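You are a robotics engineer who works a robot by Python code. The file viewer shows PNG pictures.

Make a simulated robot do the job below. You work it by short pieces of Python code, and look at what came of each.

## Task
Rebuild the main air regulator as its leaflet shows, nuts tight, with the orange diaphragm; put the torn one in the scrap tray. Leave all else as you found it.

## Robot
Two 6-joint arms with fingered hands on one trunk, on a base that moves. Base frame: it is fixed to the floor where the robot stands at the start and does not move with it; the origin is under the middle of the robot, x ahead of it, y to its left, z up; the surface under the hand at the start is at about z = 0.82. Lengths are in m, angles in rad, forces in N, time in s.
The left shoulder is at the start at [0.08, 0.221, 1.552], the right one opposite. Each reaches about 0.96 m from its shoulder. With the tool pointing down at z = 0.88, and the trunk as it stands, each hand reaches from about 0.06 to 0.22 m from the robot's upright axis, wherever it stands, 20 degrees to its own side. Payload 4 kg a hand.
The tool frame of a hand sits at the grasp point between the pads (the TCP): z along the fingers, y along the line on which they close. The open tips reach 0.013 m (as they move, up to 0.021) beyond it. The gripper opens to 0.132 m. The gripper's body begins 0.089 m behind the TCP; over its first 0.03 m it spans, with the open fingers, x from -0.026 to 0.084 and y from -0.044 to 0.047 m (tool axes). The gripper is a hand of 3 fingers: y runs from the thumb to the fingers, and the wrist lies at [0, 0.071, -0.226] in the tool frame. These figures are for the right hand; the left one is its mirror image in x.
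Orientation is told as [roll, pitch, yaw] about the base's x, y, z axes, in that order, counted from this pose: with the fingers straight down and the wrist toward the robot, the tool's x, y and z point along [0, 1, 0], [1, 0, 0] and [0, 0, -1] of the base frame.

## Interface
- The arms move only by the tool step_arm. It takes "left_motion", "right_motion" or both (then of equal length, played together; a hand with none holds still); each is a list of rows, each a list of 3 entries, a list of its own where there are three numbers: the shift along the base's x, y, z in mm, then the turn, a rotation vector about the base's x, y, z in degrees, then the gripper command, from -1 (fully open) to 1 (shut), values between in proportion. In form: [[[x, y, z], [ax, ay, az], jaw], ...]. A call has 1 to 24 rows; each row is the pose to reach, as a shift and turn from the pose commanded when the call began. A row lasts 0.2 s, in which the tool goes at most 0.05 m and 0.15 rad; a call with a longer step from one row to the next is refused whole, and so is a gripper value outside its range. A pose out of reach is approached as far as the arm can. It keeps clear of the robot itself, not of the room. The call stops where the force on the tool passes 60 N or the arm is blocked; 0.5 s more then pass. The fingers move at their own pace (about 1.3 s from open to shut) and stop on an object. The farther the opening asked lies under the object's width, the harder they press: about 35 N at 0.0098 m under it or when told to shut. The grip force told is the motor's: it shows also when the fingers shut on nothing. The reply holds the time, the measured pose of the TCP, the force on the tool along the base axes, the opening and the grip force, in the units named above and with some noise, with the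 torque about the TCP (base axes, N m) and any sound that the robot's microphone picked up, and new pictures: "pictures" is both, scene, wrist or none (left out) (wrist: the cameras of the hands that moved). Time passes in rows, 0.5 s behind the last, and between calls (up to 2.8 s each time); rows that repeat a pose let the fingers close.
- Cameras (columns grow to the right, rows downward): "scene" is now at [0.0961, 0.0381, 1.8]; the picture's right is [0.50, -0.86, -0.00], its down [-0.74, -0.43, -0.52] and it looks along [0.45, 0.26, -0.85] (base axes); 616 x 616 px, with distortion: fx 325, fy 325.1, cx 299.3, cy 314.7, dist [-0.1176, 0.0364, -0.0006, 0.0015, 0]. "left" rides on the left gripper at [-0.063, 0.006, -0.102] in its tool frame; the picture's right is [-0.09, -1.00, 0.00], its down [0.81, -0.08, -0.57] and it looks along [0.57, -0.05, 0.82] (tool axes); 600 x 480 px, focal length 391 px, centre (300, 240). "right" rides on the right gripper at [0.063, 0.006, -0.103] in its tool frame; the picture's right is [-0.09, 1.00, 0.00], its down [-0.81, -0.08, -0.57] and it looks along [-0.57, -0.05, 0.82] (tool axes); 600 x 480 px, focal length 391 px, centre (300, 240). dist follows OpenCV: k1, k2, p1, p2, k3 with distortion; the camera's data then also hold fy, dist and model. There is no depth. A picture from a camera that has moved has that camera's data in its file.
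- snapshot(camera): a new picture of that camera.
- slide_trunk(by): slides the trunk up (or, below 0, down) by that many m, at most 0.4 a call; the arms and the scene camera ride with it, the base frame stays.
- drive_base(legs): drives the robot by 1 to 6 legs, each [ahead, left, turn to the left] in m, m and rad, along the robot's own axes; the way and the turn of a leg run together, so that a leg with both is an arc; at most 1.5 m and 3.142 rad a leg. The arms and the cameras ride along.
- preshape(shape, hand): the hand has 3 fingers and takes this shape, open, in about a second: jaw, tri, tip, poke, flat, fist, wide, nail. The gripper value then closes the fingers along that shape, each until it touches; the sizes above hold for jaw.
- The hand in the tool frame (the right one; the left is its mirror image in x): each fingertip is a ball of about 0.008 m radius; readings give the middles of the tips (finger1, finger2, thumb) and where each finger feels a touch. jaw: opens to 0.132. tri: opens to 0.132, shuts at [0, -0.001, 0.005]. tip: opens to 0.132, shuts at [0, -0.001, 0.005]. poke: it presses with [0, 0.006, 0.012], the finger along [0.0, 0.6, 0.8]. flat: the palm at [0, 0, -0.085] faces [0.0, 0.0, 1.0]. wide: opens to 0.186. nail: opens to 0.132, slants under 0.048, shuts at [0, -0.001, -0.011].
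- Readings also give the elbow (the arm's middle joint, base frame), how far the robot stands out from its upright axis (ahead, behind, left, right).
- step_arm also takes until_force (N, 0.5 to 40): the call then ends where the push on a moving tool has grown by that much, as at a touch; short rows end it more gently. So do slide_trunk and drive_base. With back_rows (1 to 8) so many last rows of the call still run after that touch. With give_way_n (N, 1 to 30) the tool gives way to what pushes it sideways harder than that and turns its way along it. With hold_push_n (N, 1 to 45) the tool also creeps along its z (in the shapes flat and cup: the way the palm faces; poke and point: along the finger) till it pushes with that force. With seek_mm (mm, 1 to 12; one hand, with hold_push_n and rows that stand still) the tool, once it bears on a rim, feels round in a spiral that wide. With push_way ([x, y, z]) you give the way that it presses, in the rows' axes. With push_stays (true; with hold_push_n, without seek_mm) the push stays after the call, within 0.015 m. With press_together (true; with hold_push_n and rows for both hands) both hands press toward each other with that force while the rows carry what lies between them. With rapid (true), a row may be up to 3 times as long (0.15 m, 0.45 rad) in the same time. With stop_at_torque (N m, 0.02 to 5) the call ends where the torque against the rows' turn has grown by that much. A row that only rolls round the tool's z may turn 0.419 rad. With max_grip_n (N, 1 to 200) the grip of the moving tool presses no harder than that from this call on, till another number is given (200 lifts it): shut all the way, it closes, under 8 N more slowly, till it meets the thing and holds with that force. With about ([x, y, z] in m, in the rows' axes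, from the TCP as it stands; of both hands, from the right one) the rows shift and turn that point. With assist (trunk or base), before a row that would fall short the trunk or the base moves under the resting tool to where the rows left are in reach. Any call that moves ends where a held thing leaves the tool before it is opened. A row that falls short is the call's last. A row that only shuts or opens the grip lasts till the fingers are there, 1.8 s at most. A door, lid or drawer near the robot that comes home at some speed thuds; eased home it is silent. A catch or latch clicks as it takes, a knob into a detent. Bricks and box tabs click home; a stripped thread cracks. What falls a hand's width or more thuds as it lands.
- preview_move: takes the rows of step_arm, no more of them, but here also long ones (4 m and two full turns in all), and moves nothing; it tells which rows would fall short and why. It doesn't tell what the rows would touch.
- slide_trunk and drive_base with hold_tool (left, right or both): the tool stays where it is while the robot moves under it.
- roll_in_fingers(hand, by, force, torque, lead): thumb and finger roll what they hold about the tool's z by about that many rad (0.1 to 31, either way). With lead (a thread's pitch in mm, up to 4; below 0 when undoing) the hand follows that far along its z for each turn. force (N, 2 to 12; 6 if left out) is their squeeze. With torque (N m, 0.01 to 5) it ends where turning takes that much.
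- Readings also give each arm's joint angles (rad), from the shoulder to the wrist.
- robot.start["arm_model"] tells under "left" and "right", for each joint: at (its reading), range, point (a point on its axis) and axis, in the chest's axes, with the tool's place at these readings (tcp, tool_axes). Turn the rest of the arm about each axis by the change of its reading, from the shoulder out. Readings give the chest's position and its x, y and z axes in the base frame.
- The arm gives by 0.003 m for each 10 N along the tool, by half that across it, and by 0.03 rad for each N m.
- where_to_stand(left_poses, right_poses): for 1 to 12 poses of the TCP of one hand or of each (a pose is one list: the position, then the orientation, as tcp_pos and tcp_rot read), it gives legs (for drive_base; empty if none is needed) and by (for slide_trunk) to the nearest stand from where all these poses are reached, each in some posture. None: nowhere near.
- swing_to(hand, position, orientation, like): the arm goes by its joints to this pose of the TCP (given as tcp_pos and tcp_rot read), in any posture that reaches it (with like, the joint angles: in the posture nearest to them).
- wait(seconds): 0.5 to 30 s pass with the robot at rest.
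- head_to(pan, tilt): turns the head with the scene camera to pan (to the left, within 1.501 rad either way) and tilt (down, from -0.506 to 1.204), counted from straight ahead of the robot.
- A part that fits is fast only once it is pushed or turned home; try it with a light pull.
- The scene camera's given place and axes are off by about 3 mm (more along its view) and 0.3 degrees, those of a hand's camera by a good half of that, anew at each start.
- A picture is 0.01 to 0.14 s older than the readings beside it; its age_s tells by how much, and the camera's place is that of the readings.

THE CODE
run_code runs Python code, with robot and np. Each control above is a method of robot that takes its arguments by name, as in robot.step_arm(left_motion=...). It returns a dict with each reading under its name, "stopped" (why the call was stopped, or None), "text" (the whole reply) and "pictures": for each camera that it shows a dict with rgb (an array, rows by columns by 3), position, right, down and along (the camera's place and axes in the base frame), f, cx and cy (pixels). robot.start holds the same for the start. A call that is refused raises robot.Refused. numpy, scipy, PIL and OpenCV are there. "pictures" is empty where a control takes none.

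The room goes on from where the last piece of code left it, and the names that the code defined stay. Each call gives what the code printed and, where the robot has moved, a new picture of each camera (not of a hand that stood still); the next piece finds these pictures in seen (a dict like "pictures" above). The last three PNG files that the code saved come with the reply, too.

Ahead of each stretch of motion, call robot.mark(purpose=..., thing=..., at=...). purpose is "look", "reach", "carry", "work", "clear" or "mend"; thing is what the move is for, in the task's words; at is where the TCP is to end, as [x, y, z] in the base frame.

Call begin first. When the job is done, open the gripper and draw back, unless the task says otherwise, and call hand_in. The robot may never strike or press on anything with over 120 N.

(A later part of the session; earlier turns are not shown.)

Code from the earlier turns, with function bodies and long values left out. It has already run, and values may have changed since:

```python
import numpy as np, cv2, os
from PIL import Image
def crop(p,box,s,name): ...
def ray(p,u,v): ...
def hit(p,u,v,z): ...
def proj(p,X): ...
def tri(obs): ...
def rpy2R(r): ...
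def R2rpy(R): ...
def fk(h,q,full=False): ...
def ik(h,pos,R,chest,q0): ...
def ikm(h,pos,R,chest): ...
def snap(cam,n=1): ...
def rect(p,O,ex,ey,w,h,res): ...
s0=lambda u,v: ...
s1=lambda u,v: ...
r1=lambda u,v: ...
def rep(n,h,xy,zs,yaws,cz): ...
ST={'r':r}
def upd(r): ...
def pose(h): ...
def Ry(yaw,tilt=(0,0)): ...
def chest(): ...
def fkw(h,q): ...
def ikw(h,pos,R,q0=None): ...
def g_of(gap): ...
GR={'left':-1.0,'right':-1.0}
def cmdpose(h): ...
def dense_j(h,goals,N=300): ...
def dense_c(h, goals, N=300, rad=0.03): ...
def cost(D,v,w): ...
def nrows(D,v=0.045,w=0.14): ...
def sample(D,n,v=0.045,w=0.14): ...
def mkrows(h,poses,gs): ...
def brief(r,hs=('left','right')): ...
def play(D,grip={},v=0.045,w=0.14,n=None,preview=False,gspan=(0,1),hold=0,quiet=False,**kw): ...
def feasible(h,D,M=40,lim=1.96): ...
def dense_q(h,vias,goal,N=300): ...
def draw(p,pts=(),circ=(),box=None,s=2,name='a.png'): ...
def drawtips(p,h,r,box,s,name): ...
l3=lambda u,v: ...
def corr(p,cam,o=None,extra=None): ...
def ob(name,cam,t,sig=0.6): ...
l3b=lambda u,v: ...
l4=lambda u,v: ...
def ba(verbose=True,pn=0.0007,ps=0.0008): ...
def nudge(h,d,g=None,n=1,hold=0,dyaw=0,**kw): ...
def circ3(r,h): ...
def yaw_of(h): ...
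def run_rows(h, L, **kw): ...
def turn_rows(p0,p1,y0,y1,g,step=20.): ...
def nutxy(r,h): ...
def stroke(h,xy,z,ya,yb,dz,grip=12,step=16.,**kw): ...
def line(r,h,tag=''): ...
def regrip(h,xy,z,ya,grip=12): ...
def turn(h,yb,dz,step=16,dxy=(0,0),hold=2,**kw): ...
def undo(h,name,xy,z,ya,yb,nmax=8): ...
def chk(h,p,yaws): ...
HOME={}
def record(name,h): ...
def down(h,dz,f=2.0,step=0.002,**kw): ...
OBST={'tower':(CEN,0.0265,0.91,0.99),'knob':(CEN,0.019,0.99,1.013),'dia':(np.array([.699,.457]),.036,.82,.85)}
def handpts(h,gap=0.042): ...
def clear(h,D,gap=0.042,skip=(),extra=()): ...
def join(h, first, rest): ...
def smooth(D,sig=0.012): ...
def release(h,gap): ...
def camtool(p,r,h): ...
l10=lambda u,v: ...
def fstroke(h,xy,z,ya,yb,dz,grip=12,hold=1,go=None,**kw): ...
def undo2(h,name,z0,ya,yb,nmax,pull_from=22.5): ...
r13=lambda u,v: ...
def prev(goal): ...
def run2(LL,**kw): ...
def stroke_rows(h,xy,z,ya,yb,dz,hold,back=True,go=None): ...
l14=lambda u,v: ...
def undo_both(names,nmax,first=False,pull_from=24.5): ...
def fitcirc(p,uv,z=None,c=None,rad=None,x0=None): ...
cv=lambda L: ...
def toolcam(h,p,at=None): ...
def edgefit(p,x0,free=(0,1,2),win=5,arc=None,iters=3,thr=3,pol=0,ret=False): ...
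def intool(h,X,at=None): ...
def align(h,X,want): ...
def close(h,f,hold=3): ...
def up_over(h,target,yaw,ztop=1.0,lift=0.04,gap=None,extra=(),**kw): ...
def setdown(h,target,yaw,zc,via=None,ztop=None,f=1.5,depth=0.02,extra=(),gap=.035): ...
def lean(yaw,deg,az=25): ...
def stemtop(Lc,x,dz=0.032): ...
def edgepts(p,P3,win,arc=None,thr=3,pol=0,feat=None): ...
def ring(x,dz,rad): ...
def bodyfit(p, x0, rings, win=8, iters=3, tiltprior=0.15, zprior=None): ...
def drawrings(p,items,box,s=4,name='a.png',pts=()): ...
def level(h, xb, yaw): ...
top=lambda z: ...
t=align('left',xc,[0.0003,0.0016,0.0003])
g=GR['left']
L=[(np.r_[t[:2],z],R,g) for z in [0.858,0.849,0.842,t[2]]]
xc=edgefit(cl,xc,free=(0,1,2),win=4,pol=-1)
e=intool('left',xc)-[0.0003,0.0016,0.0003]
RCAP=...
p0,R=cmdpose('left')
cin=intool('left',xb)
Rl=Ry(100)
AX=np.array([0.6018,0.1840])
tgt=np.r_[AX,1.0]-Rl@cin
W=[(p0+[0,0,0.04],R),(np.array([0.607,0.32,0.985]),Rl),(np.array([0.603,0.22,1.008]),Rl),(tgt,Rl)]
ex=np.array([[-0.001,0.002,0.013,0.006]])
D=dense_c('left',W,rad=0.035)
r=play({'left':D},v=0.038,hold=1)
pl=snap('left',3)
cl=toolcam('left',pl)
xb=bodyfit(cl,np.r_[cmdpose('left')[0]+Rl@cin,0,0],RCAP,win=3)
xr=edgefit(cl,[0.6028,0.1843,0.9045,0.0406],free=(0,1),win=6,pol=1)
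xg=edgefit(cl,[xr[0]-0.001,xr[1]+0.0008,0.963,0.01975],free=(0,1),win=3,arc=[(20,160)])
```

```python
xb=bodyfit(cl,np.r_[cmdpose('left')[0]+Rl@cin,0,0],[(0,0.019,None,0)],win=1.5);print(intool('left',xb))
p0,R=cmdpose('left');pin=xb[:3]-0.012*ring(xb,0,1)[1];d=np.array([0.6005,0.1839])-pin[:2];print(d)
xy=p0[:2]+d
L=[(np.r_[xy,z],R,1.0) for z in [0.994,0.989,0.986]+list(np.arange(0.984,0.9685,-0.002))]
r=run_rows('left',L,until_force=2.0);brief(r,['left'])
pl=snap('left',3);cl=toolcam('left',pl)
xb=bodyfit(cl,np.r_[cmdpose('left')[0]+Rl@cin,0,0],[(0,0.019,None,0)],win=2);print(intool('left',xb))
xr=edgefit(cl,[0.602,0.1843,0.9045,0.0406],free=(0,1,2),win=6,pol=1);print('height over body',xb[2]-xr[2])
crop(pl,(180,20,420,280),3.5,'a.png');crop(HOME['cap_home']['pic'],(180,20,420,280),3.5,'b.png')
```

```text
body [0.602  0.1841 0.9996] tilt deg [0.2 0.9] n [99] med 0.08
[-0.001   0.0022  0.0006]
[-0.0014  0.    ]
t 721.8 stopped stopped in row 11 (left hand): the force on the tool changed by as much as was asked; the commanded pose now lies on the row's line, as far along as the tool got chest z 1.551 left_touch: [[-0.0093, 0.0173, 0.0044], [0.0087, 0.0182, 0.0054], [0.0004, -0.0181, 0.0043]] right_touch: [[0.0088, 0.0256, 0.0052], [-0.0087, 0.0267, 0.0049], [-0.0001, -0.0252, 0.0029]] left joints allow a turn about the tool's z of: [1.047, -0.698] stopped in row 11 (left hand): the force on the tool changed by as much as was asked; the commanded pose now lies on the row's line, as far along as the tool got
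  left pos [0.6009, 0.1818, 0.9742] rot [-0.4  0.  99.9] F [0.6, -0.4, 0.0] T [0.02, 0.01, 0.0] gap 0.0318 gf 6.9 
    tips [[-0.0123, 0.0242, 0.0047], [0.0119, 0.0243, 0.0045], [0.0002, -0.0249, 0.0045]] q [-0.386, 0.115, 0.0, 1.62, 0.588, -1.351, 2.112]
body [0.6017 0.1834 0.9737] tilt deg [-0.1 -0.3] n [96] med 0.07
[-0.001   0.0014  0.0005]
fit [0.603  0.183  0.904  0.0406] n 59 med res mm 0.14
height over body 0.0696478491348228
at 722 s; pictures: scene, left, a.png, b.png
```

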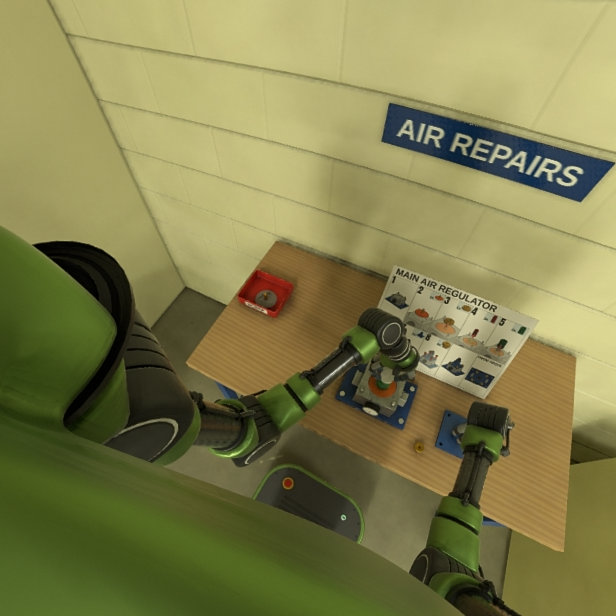

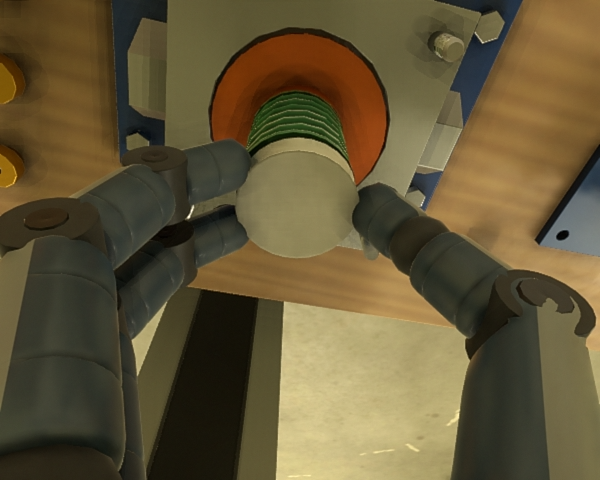

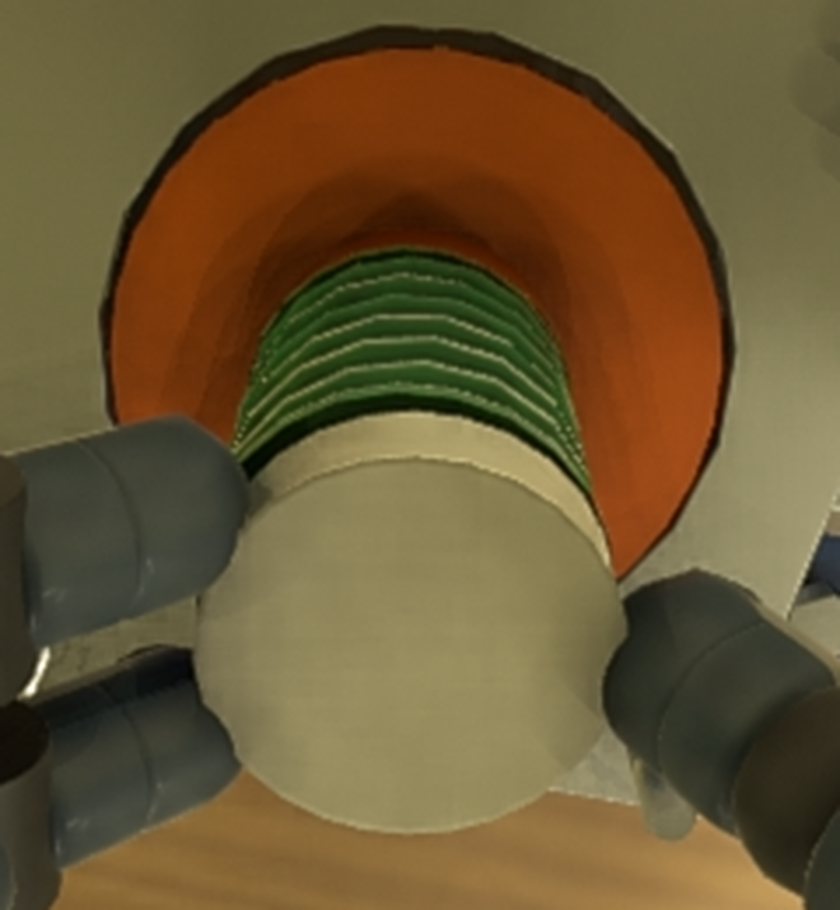

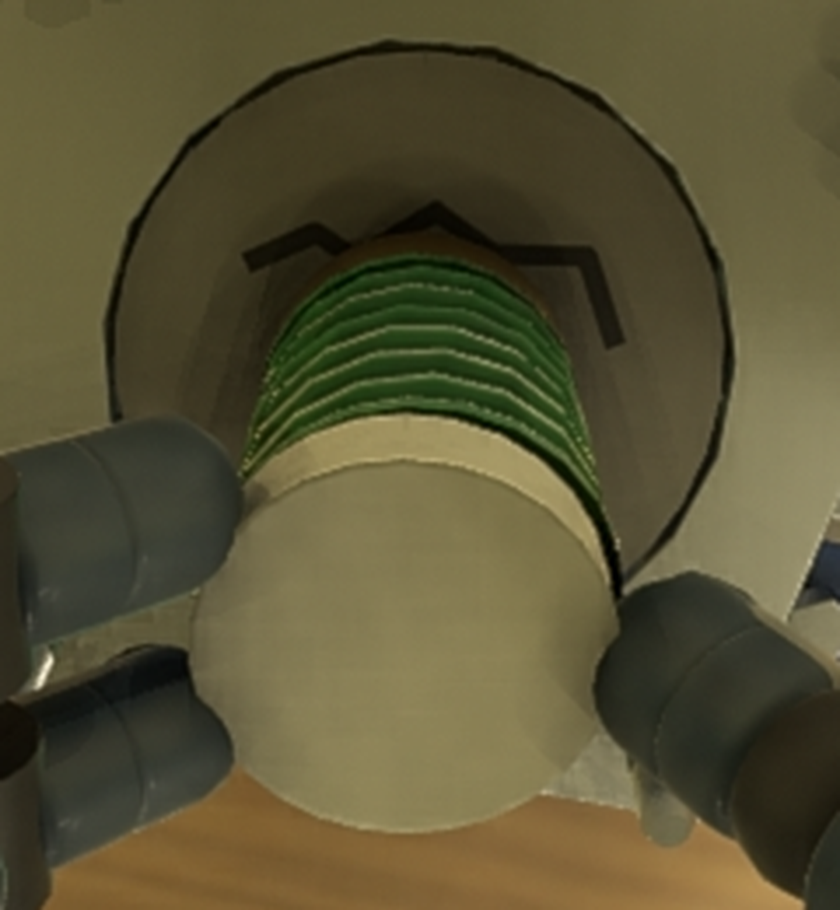

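```python
record('cap_back','left')
p0,R=cmdpose('left')
robot.mark(purpose='clear',thing='spring cap',at=[float(p0[0]),float(p0[1]),1.01])
release('left',0.046)
OBST['stack']=(np.array([0.602,0.1836]),0.02,0.905,0.975)
robot.mark(purpose='carry',thing='bonnet',at=[0.6034,0.1828,0.970])
p0,R=cmdpose('left')
DL=dense_c('left',[(p0+[0,0,0.04],Ry(100)),(np.array([0.63,0.26,1.012]),Ry(118)),(np.array([0.665,0.335,0.985]),Ry(140))],rad=0.02);clear('left',DL,gap=0.046)
q0,Rr=cmdpose('right');RB=HOME['bon_92']['cmd'][1]
DR=dense_c('right',[(q0+[0,0,0.07],Rr),(np.array([0.602,0.06,1.062]),RB),(np.array([0.6034,0.1828,1.062]),RB)],rad=0.04)
ex=np.array([[0.075*np.cos(a),0.075*np.sin(a),0.06,0.005] for a in np.linspace(0,6.28,24,endpoint=False)]+[[0,0,0.06,0.005],[0.035,0,0.06,0.005],[-0.035,0,0.06,0.005],[0,0.035,0.06,0.005],[0,-0.035,0.06,0.005]])
clear('right',DR,gap=0.046,extra=ex)
n=max(nrows(DL,0.03,0.14),nrows(DR,0.03,0.14));SL=sample(DL,n,0.03,0.14);SR=sample(DR,n,0.03,0.14)
print(n,[round(float(a[0][1]-b[0][1]),3) for a,b in zip(SL,SR)])
print(HOME['bon_28']['L'].keys() if isinstance(HOME['bon_28']['L'],dict) else type(HOME['bon_28']['L']))
```

```text
clearance {'stack': (0.002, 0.0)}
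clearance {'table': (-0.001, 0.0), 'stack': (0.021, 0.74)}
15 [0.272, 0.272, 0.27, 0.267, 0.26, 0.251, 0.243, 0.234, 0.225, 0.212, 0.198, 0.183, 0.168, 0.157, 0.152]
dict_keys(['position', 'right', 'down', 'along', 'f', 'cx', 'cy', 'age_s', 'rgb'])
at 723 s; pictures: scene, left
```

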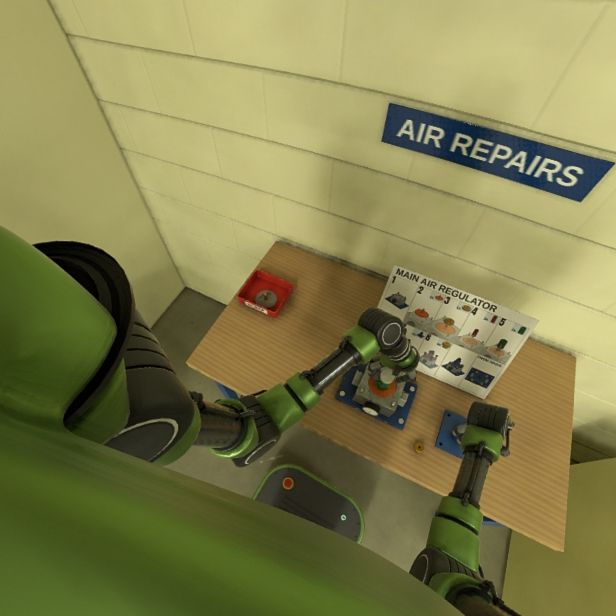

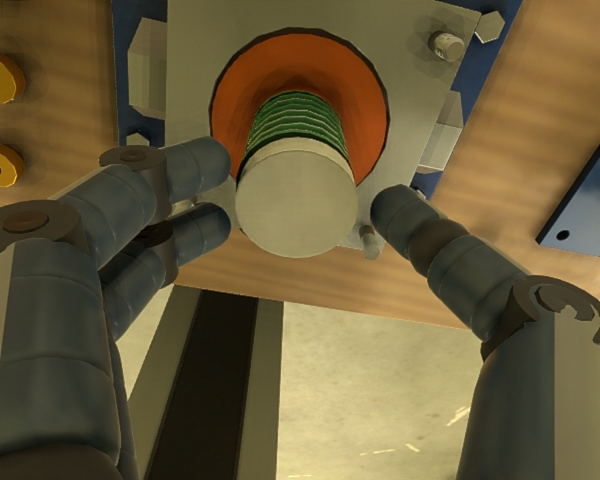

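```python
print(ST['r']['right_finger_force'],ST['r']['right_finger_gap'])
assert ST['r']['right_finger_force']>20
r=play({'left':DL,'right':DR},v=0.03,grip={'left':g_of(0.042)},gspan=(0.3,0.9),hold=1)
pr=snap('right',3);pl=snap('left',3)
a=np.hstack([pr['rgb'],HOME['bon_92']['pic']['rgb']]);Image.fromarray(a).resize((1500,600),Image.BICUBIC).save('a.png')
Image.fromarray(pl['rgb']).resize((1200,960),Image.BICUBIC).save('b.png')
```

```text
30.1 0.0446
t 726.9 stopped None chest z 1.5518 right_touch: [[0.0088, 0.0259, 0.0046], [-0.0088, 0.0273, 0.0045], [-0.0006, -0.0249, 0.004]] left joints allow a turn about the tool's z of: [1.396, -0.349] right joints allow a turn about the tool's z of: [0.349, -1.047]
  left pos [0.6667, 0.3362, 0.9852] rot [ -0.2  -0.2 140.1] F [0.8, -0.9, -0.7] T [-0.01, -0.02, 0.02] gap 0.042 gf 0.0 
    tips [[-0.0115, 0.029, 0.0044], [0.0118, 0.0291, 0.0049], [0.0005, -0.0299, 0.0043]] q [-0.077, 0.099, 0.0, 1.672, 0.408, -1.201, 2.485]
  right pos [0.6029, 0.1833, 1.0618] rot [  0.    0.1 138. ] F [0.0, -0.6, -4.7] T [-0.01, -0.02, -0.01] gap 0.0448 gf 29.8 
    tips [[0.0124, 0.0299, 0.0049], [-0.0121, 0.0307, 0.0052], [0.0002, -0.0299, 0.0031]] q [-0.632, 0.199, 0.0, 1.77, -0.695, -1.745, -1.983]
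at 727 s; pictures: scene, right, left, a.png, b.png
```

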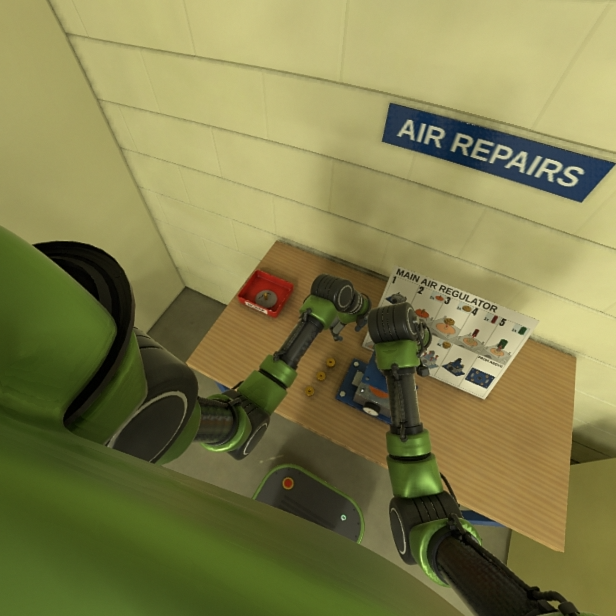

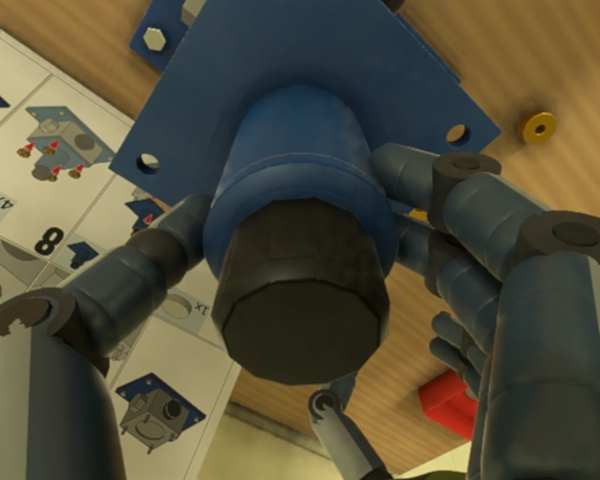

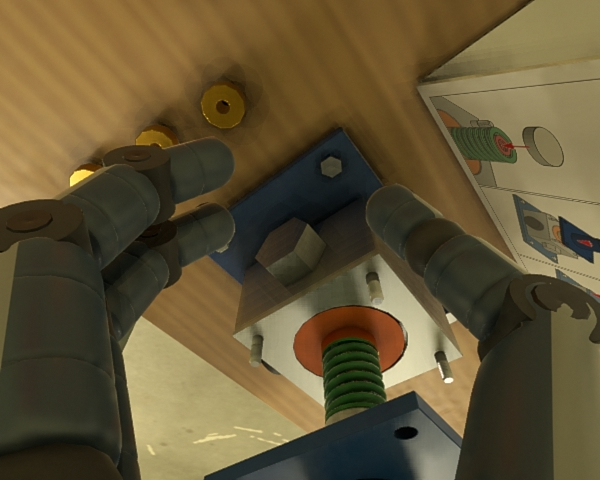

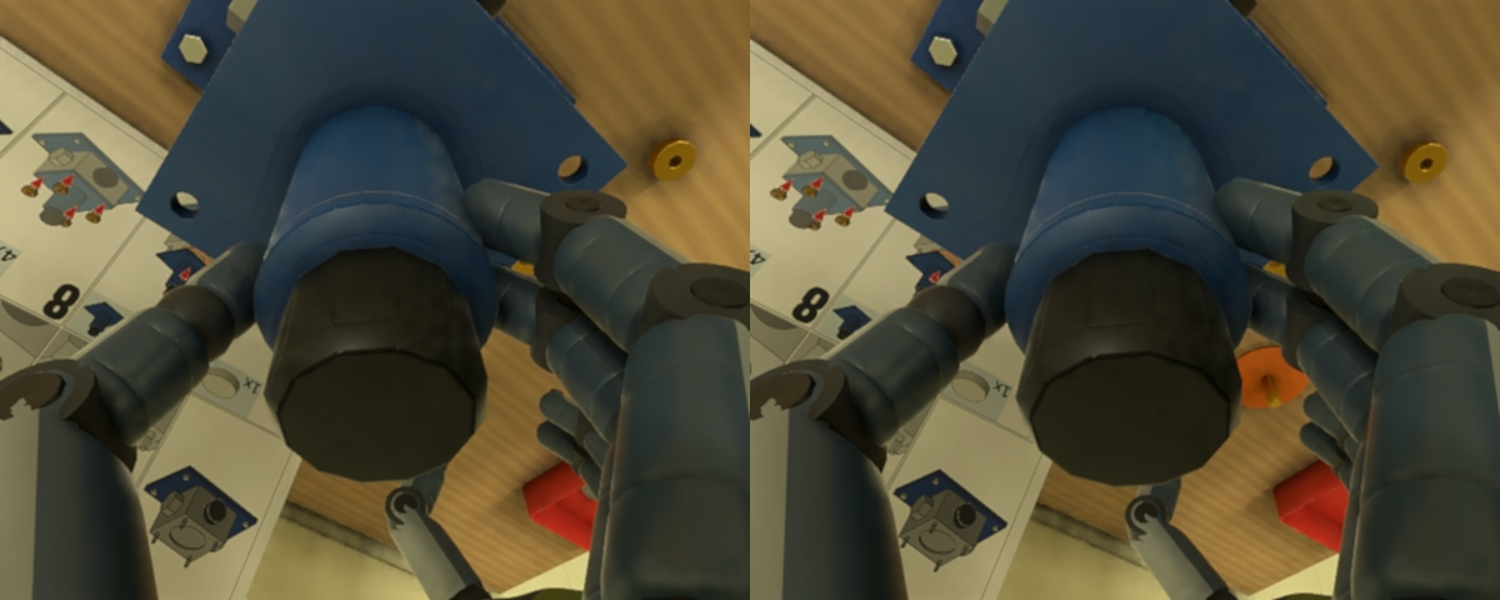

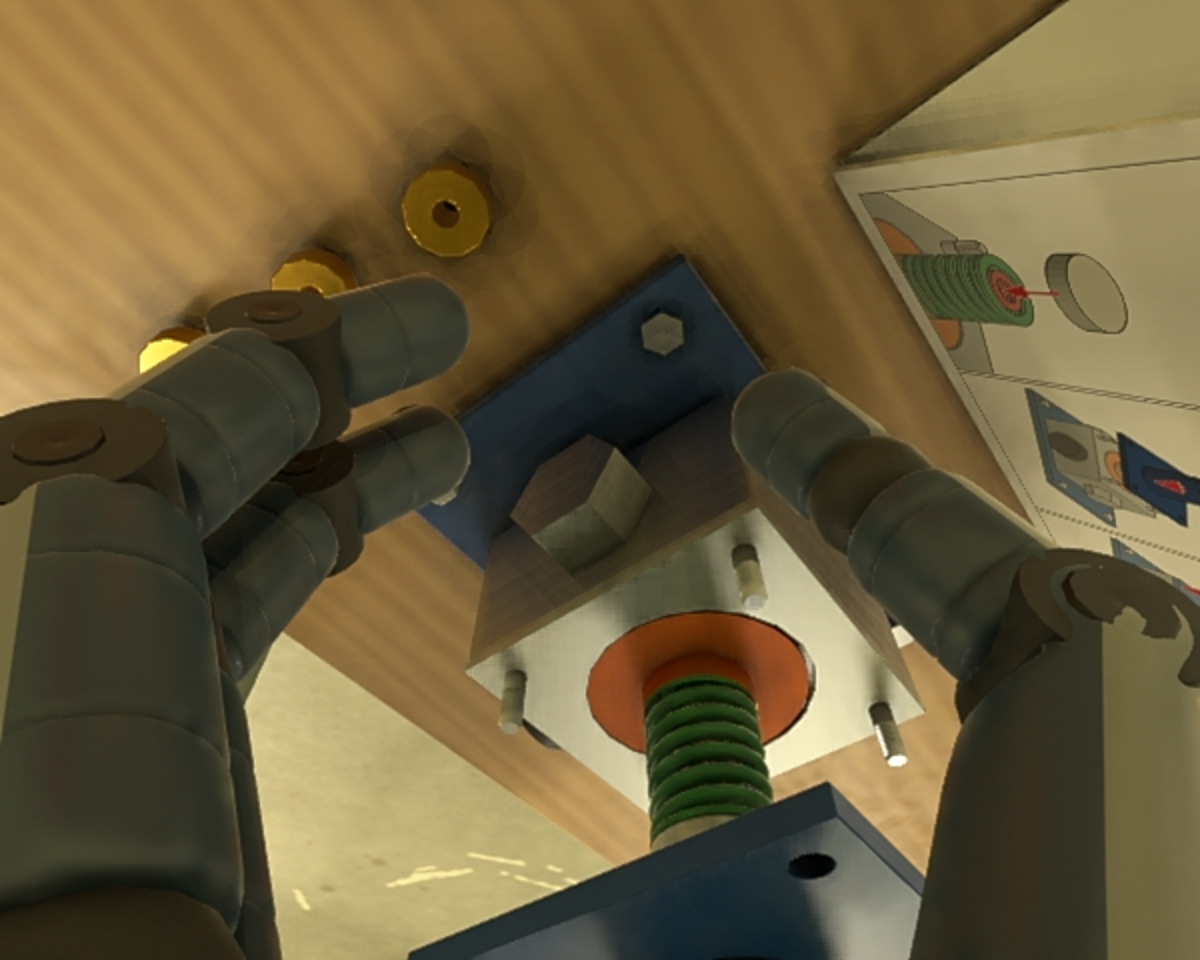

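```python
def shift(pa,pb,box,m=8):
    A=cv2.cvtColor(pa['rgb'],cv2.COLOR_RGB2GRAY).astype(np.float32);B=cv2.cvtColor(pb['rgb'],cv2.COLOR_RGB2GRAY).astype(np.float32)
    x0,y0,x1,y1=box;T=B[y0:y1,x0:x1];xa,ya=max(0,x0-m),max(0,y0-m);S=A[ya:y1+m,xa:x1+m]
    C=cv2.matchTemplate(S,T,cv2.TM_CCOEFF_NORMED);j,i=np.unravel_index(C.argmax(),C.shape)
    sub=lambda a,b,c:0.5*(a-c)/(a-2*b+c)
    dx=i+(sub(*C[j,i-1:i+2]) if 0<i<C.shape[1]-1 else 0)-(x0-xa);dy=j+(sub(*C[j-1:j+2,i]) if 0<j<C.shape[0]-1 else 0)-(y0-ya)
    return np.array([dx,dy,C.max()])
P0=HOME['bon_92']['pic']
for nm,b in dict(holeL=(132,148,164,178),holeR=(444,120,474,150),bolt=(138,24,170,54),nut=(518,108,560,148),leaf=(30,220,75,262),knob=(230,290,380,380)).items(): print(nm,shift(pr,P0,b).round(2))
p0,R=cmdpose('right')
L=[(np.r_[p0[:2],z],R,1.0) for z in [1.052,1.045]+list(np.arange(1.040,0.9975,-0.005))+[0.998]]
r=run_rows('right',L,until_force=3.0);brief(r,['right'])
pr=snap('right',3);pl=snap('left',3)
P0=HOME['bon_28']['pic']
a=np.hstack([pr['rgb'][:300],P0['rgb'][:300]]);Image.fromarray(a).resize((1800,450),Image.BICUBIC).save('a.png')
a=np.hstack([pl['rgb'][200:,180:500],HOME['bon_28']['L']['rgb'][200:,180:500]]);Image.fromarray(a).resize((1600,700),Image.BICUBIC).save('b.png')
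```

```text
holeL [ 0.26 -1.15  0.98]
holeR [-1.04 -0.99  1.  ]
bolt [ 0.2  -1.89  0.99]
nut [-0.98 -2.04  0.99]
leaf [ 0.78 -2.79  0.99]
knob [-2.25 -3.71  0.97]
t 730.1 stopped None chest z 1.5518 right_touch: [[0.0091, 0.0263, 0.0052], [-0.0096, 0.0274, 0.0048], [-0.0002, -0.0249, 0.004]] right joints allow a turn about the tool's z of: [0.698, -1.047]
  right pos [0.6055, 0.1836, 0.9979] rot [  0.    0.1 138. ] F [-0.2, 0.2, -4.9] T [0.02, 0.01, 0.03] gap 0.0448 gf 30.0 
    tips [[0.0124, 0.0299, 0.0049], [-0.0121, 0.0307, 0.0052], [0.0002, -0.0299, 0.0031]] q [-0.63, 0.168, 0.0, 1.621, -0.682, -1.606, -1.869]
at 730 s; pictures: scene, right, a.png, b.png
```

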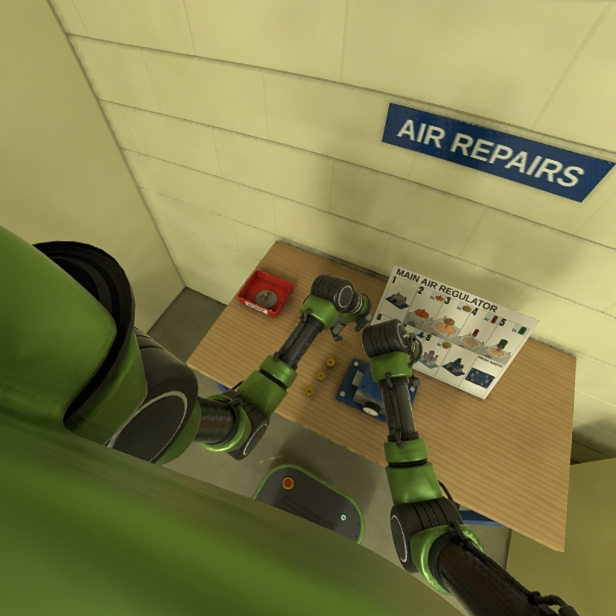

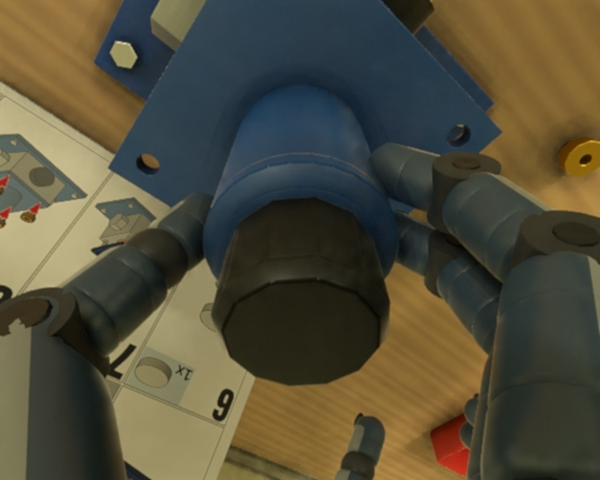

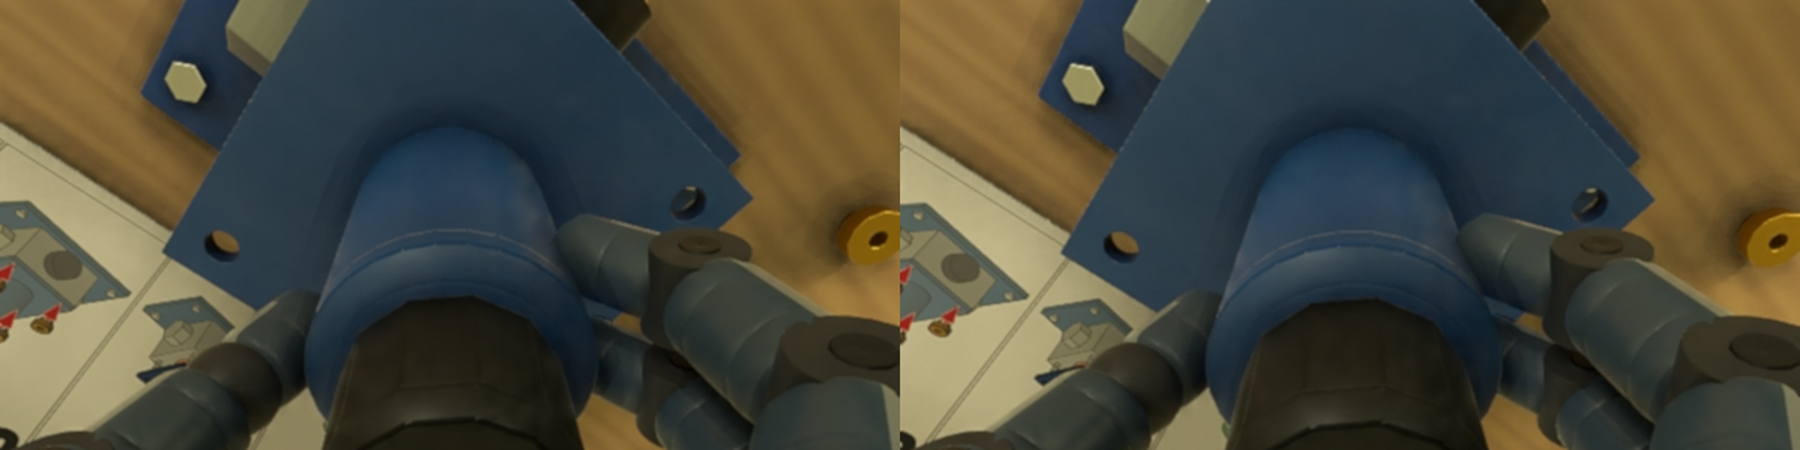

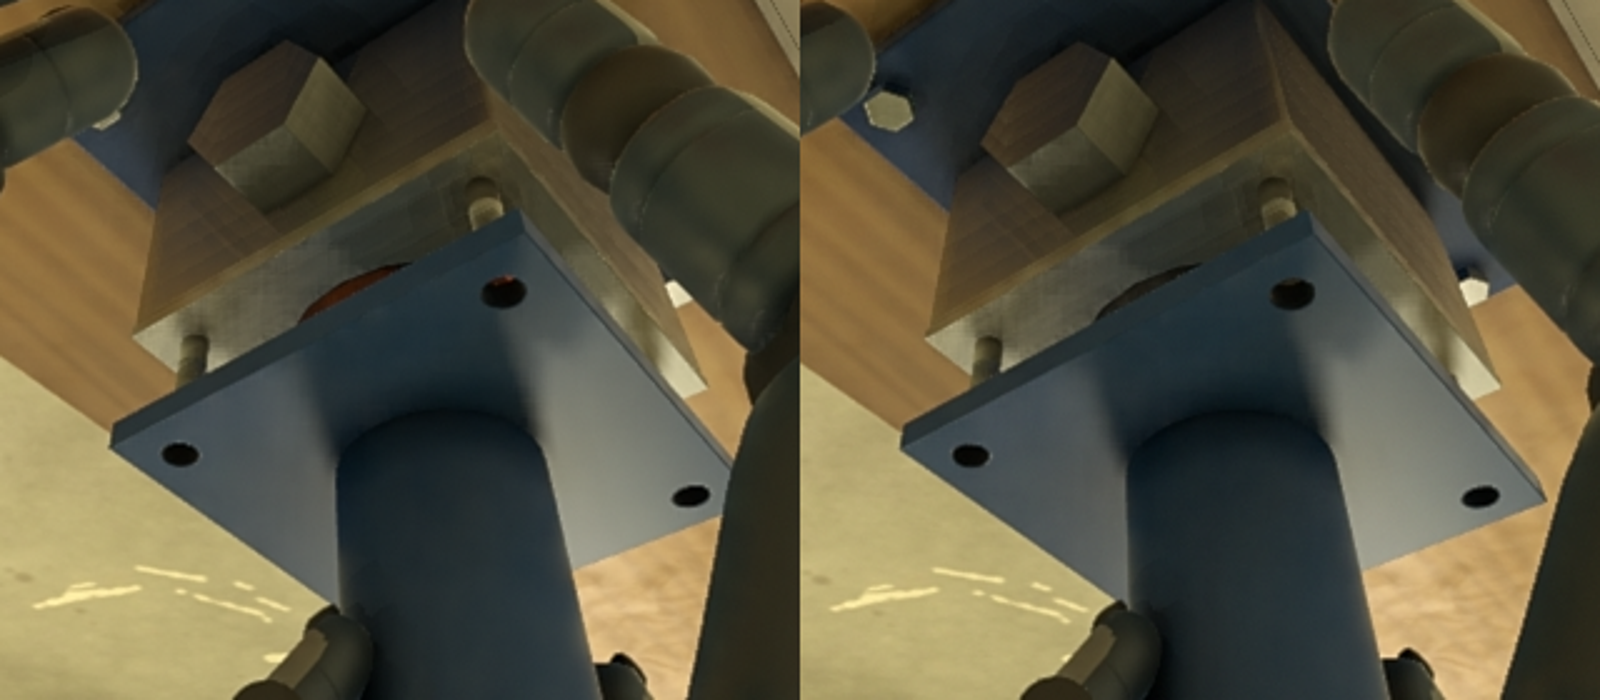

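```python
for nm,b in dict(holeL=(132,148,164,178),holeR=(444,120,474,150),bolt=(108,38,140,72),corner=(470,80,500,108),nut=(560,136,596,180),leaf=(20,200,45,228)).items(): print(nm,shift(pr,P0,b,m=4).round(2))
P1=HOME['bon_28']['L']
for nm,b in dict(hFL=(238,370,262,394),hBL=(364,305,390,329),hBR=(440,388,464,408),sFL=(246,330,264,348),sBL=(361,266,380,286),hexa=(270,220,320,270)).items(): print(nm,shift(pl,P1,b,m=8).round(2))
r=down('right',-0.031,f=7.0,step=0.002)
r=upd(robot.wait(seconds=0.5));print(r['right_mean force'])
pr=snap('right',3);pl=snap('left',3)
P0=HOME['bon_home']['pic']
a=np.hstack([pr['rgb'][:300],P0['rgb'][:300]]);Image.fromarray(a).resize((1800,450),Image.BICUBIC).save('a.png')
crop(pl,(180,200,500,480),3.5,'b.png')
```

```text
holeL [ 0.45 -0.97  0.98]
holeR [-0.78 -1.09  0.95]
bolt [ 1.62 -1.32  0.98]
corner [ 0.2  -1.11  0.98]
nut [ 0.43 -1.63  0.98]
leaf [ 1.66 -1.92  0.99]
hFL [ 3.94 -0.39  0.97]
hBL [ 4.33 -0.43  0.97]
hBR [ 4.05 -0.25  0.99]
sFL [ 2.34 -0.34  0.96]
sBL [ 2.98 -0.2   0.97]
hexa [ 2.92 -0.54  0.98]
t 733.5 stopped stopped in row 14 (right hand): the force on the tool changed by as much as was asked; the commanded pose now lies on the row's line, as far along as the tool got chest z 1.5518 right_touch: [[0.0091, 0.0263, 0.0048], [-0.0084, 0.0268, 0.005], [-0.0001, -0.0244, 0.0031]] right joints allow a turn about the tool's z of: [0.698, -1.047] stopped in row 14 (right hand): the force on the tool changed by as much as was asked; the commanded pose now lies on the row's line, as far along as the tool got
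  right pos [0.6035, 0.1825, 0.9776] rot [  0.   0. 138.] F [-1.5, -0.6, -3.7] T [0.01, -0.01, 0.01] gap 0.0448 gf 29.4 
    tips [[0.0124, 0.0299, 0.0049], [-0.0121, 0.0307, 0.0052], [0.0002, -0.0299, 0.0031]] q [-0.628, 0.162, 0.0, 1.566, -0.681, -1.559, -1.833]
[-0.46, -0.17, -3.6]
at 734 s; pictures: scene, right, a.png, b.png
```

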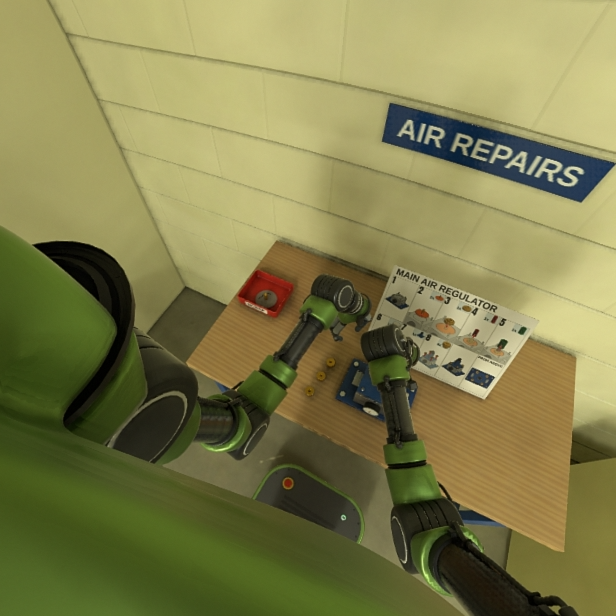

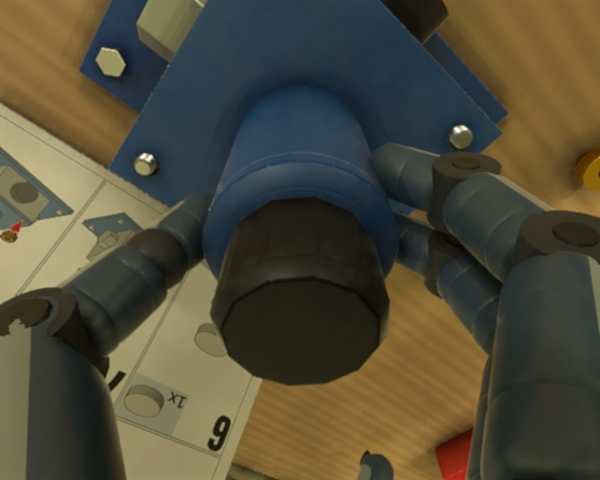

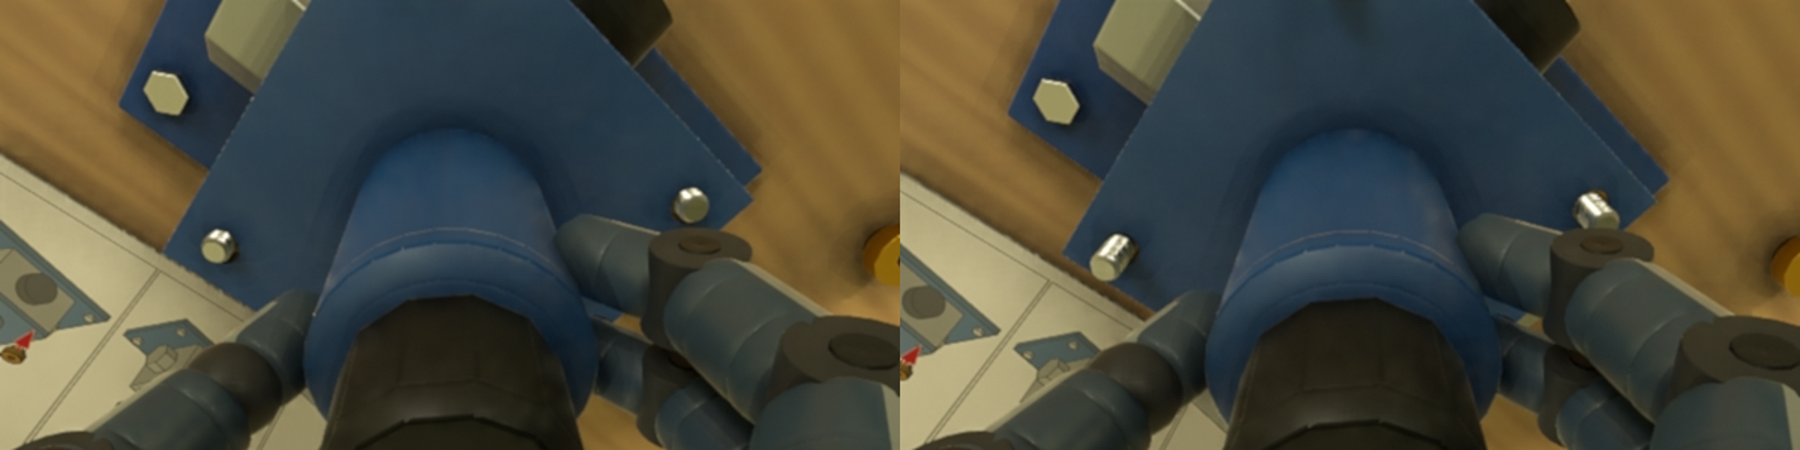

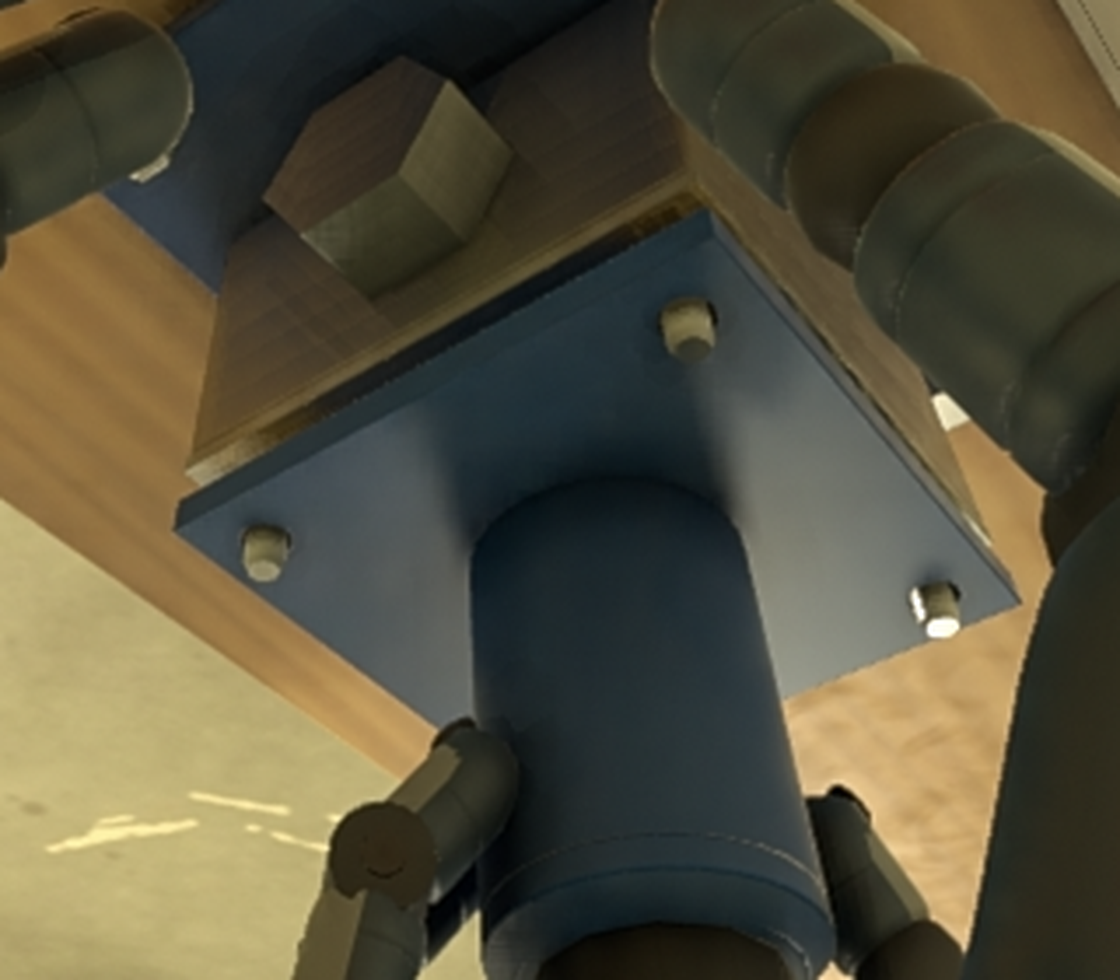

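```python
robot.mark(purpose='work',thing='bonnet',at=[0.6034,0.1828,0.969])
p0,R=cmdpose('right')
r=run_rows('right',[(p0+[0,0,-0.001],R,1.0),(p0+[0,0,-0.002],R,1.0)]+[(p0+[0,0,-0.002],R,1.0)]*3);brief(r,['right'])
F=np.array(r['right_mean force'])+[0,0,4.65];T=np.array(r['right_torque']);print(F,T)
# contact point for assumed heights
for zc in [0.9125,0.975]:
    dz=zc-r['right_tcp_pos'][2]
    y=(T[0]+dz*F[1])/F[2];x=(dz*F[0]-T[1])/F[2];print(zc,x,y)
pl=snap('left',3);pr=snap('right',3)
crop(pl,(220,240,480,400),5,'b.png')
a=np.hstack([pr['rgb'][135:195,115:175],pr['rgb'][105:165,430:490],P0['rgb'][140:200,115:175],P0['rgb'][110:170,430:490]]);Image.fromarray(a).resize((1680,420),Image.BICUBIC).save('a.png')
crop(HOME['seat_back']['pic'],(460,55,560,135),8,'c.png')
```

```text
t 735.0 stopped None chest z 1.5516 left_mean force: [-0.11, -0.11, -0.07] right_mean force: [-1.09, -1.02, 2.77] right_touch: [[0.009, 0.0257, 0.0051], [-0.0091, 0.0268, 0.0054], [0.0, -0.0249, 0.0034]] right joints allow a turn about the tool's z of: [0.698, -1.047]
  right pos [0.6034, 0.1826, 0.9773] rot [ -0.1   0.1 138. ] F [-1.1, -1.2, 2.4] T [-0.02, 0.04, 0.02] gap 0.0448 gf 30.4 
    tips [[0.0124, 0.0299, 0.0049], [-0.0121, 0.0307, 0.0052], [0.0002, -0.0299, 0.0031]] q [-0.628, 0.162, 0.0, 1.562, -0.682, -1.555, -1.831]
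[-1.09 -1.02  7.42] [-0.02  0.04  0.02]
0.9125 0.004128301886792449 0.00621239892183288
0.975 -0.005052964959568738 -0.002379245283018872
at 735 s; pictures: scene, b.png, a.png, c.png
```

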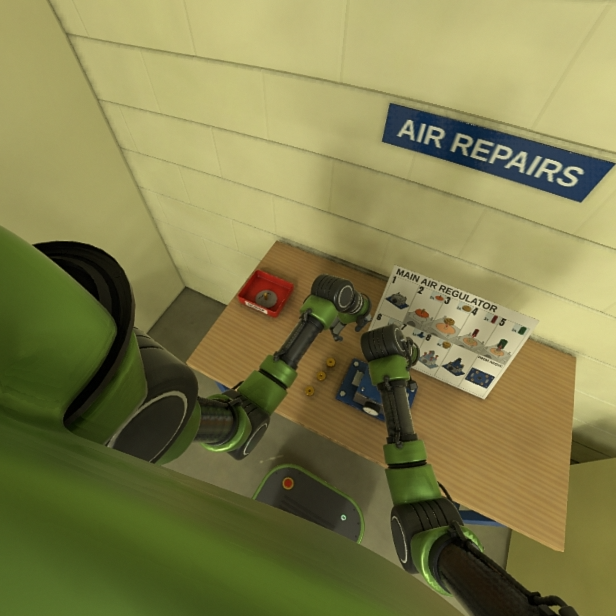

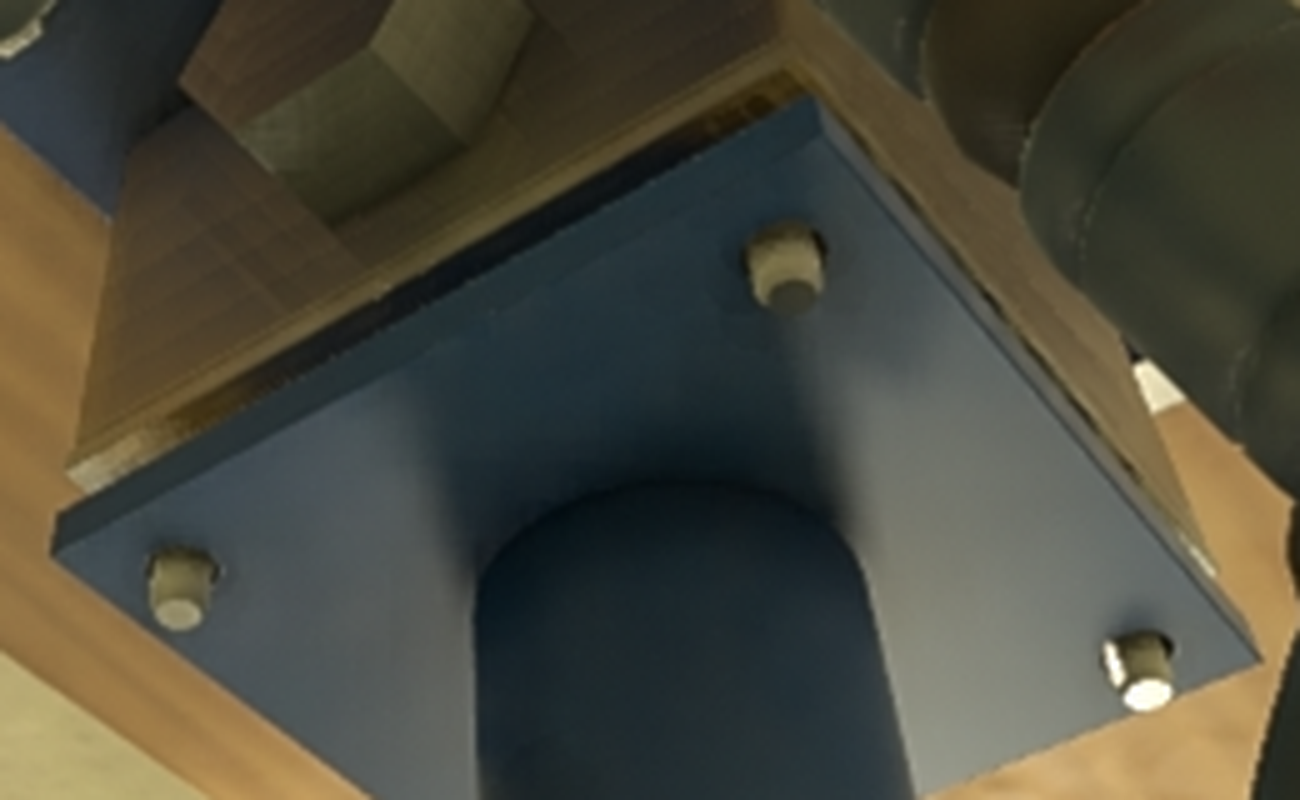

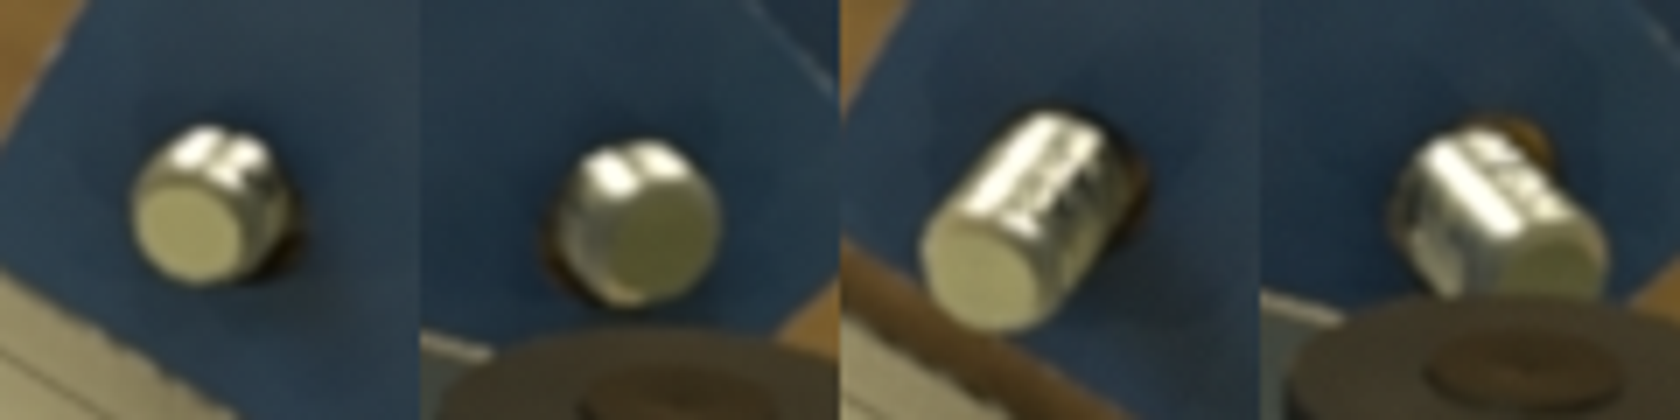

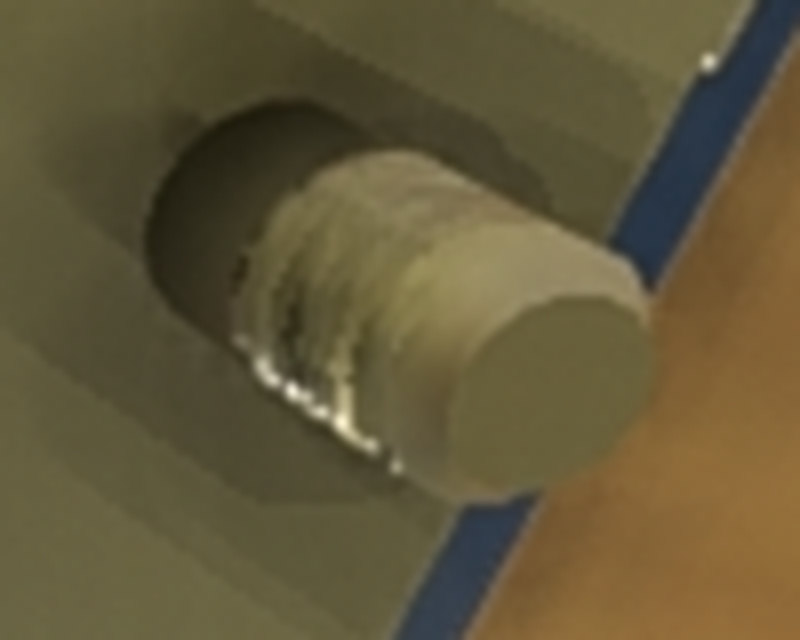

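```python
cr=toolcam('right',pr,at=(np.array(r['right_tcp_pos']),cmdpose('right')[1]))
# holes as seen (bonnet fixed in the hand) in the picture taken just above the studs
def ell(p,uv0,zs,rad,win=3,pol=0,arc=None):
    X=hit(p,uv0[0],uv0[1],zs);return edgefit(p,np.r_[X,rad],free=(0,1),win=win,pol=pol,arc=arc)
zf=0.9773-0.0575
c28=dict(cr);c28['rgb']=seen_prev['rgb'] if 'seen_prev' in globals() else HOME['bon_28']['pic']['rgb']
hL=hit(cr,148.3+0.45,163.7-0.97,zf);hR=hit(cr,458.7,135,zf)
print('holes',hL,hR,np.linalg.norm(hL-hR))
sL=ell(cr,(142.3,166.8),0.9255,0.0029,win=2);sR=ell(cr,(462.5,137.3),0.9255,0.0029,win=2)
print('studs',sL,sR,np.linalg.norm(sL[:2]-sR[:2]))
im=np.hstack([HOME['bon_28']['pic']['rgb'][135:195,115:175],HOME['bon_28']['pic']['rgb'][105:165,430:490]]);Image.fromarray(im).resize((1440,720),Image.BICUBIC).save('a.png')
im=np.hstack([pr['rgb'][135:195,115:175],pr['rgb'][105:165,430:490]]);Image.fromarray(np.clip(im*1.6,0,255).astype(np.uint8)).resize((1440,720),Image.BICUBIC).save('b.png')
im=np.hstack([pl['rgb'][338:378,236:276],pl['rgb'][273:313,357:397],pl['rgb'][354:394,428:468]]);Image.fromarray(np.clip(im*1.9,0,255).astype(np.uint8)).resize((1680,560),Image.BICUBIC).save('c.png')
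```

```text
holes [0.6534 0.1398 0.9198] [0.5538 0.2296 0.9198] 0.13408055730900215
fit [0.6542 0.1388 0.9255 0.0029] n 87 med res mm 0.19
fit [0.5535 0.2284 0.9255 0.0029] n 51 med res mm 0.19
studs [0.6542 0.1388 0.9255 0.0029] [0.5535 0.2284 0.9255 0.0029] 0.1348507523159463
at 735 s; pictures: a.png, b.png, c.png
```

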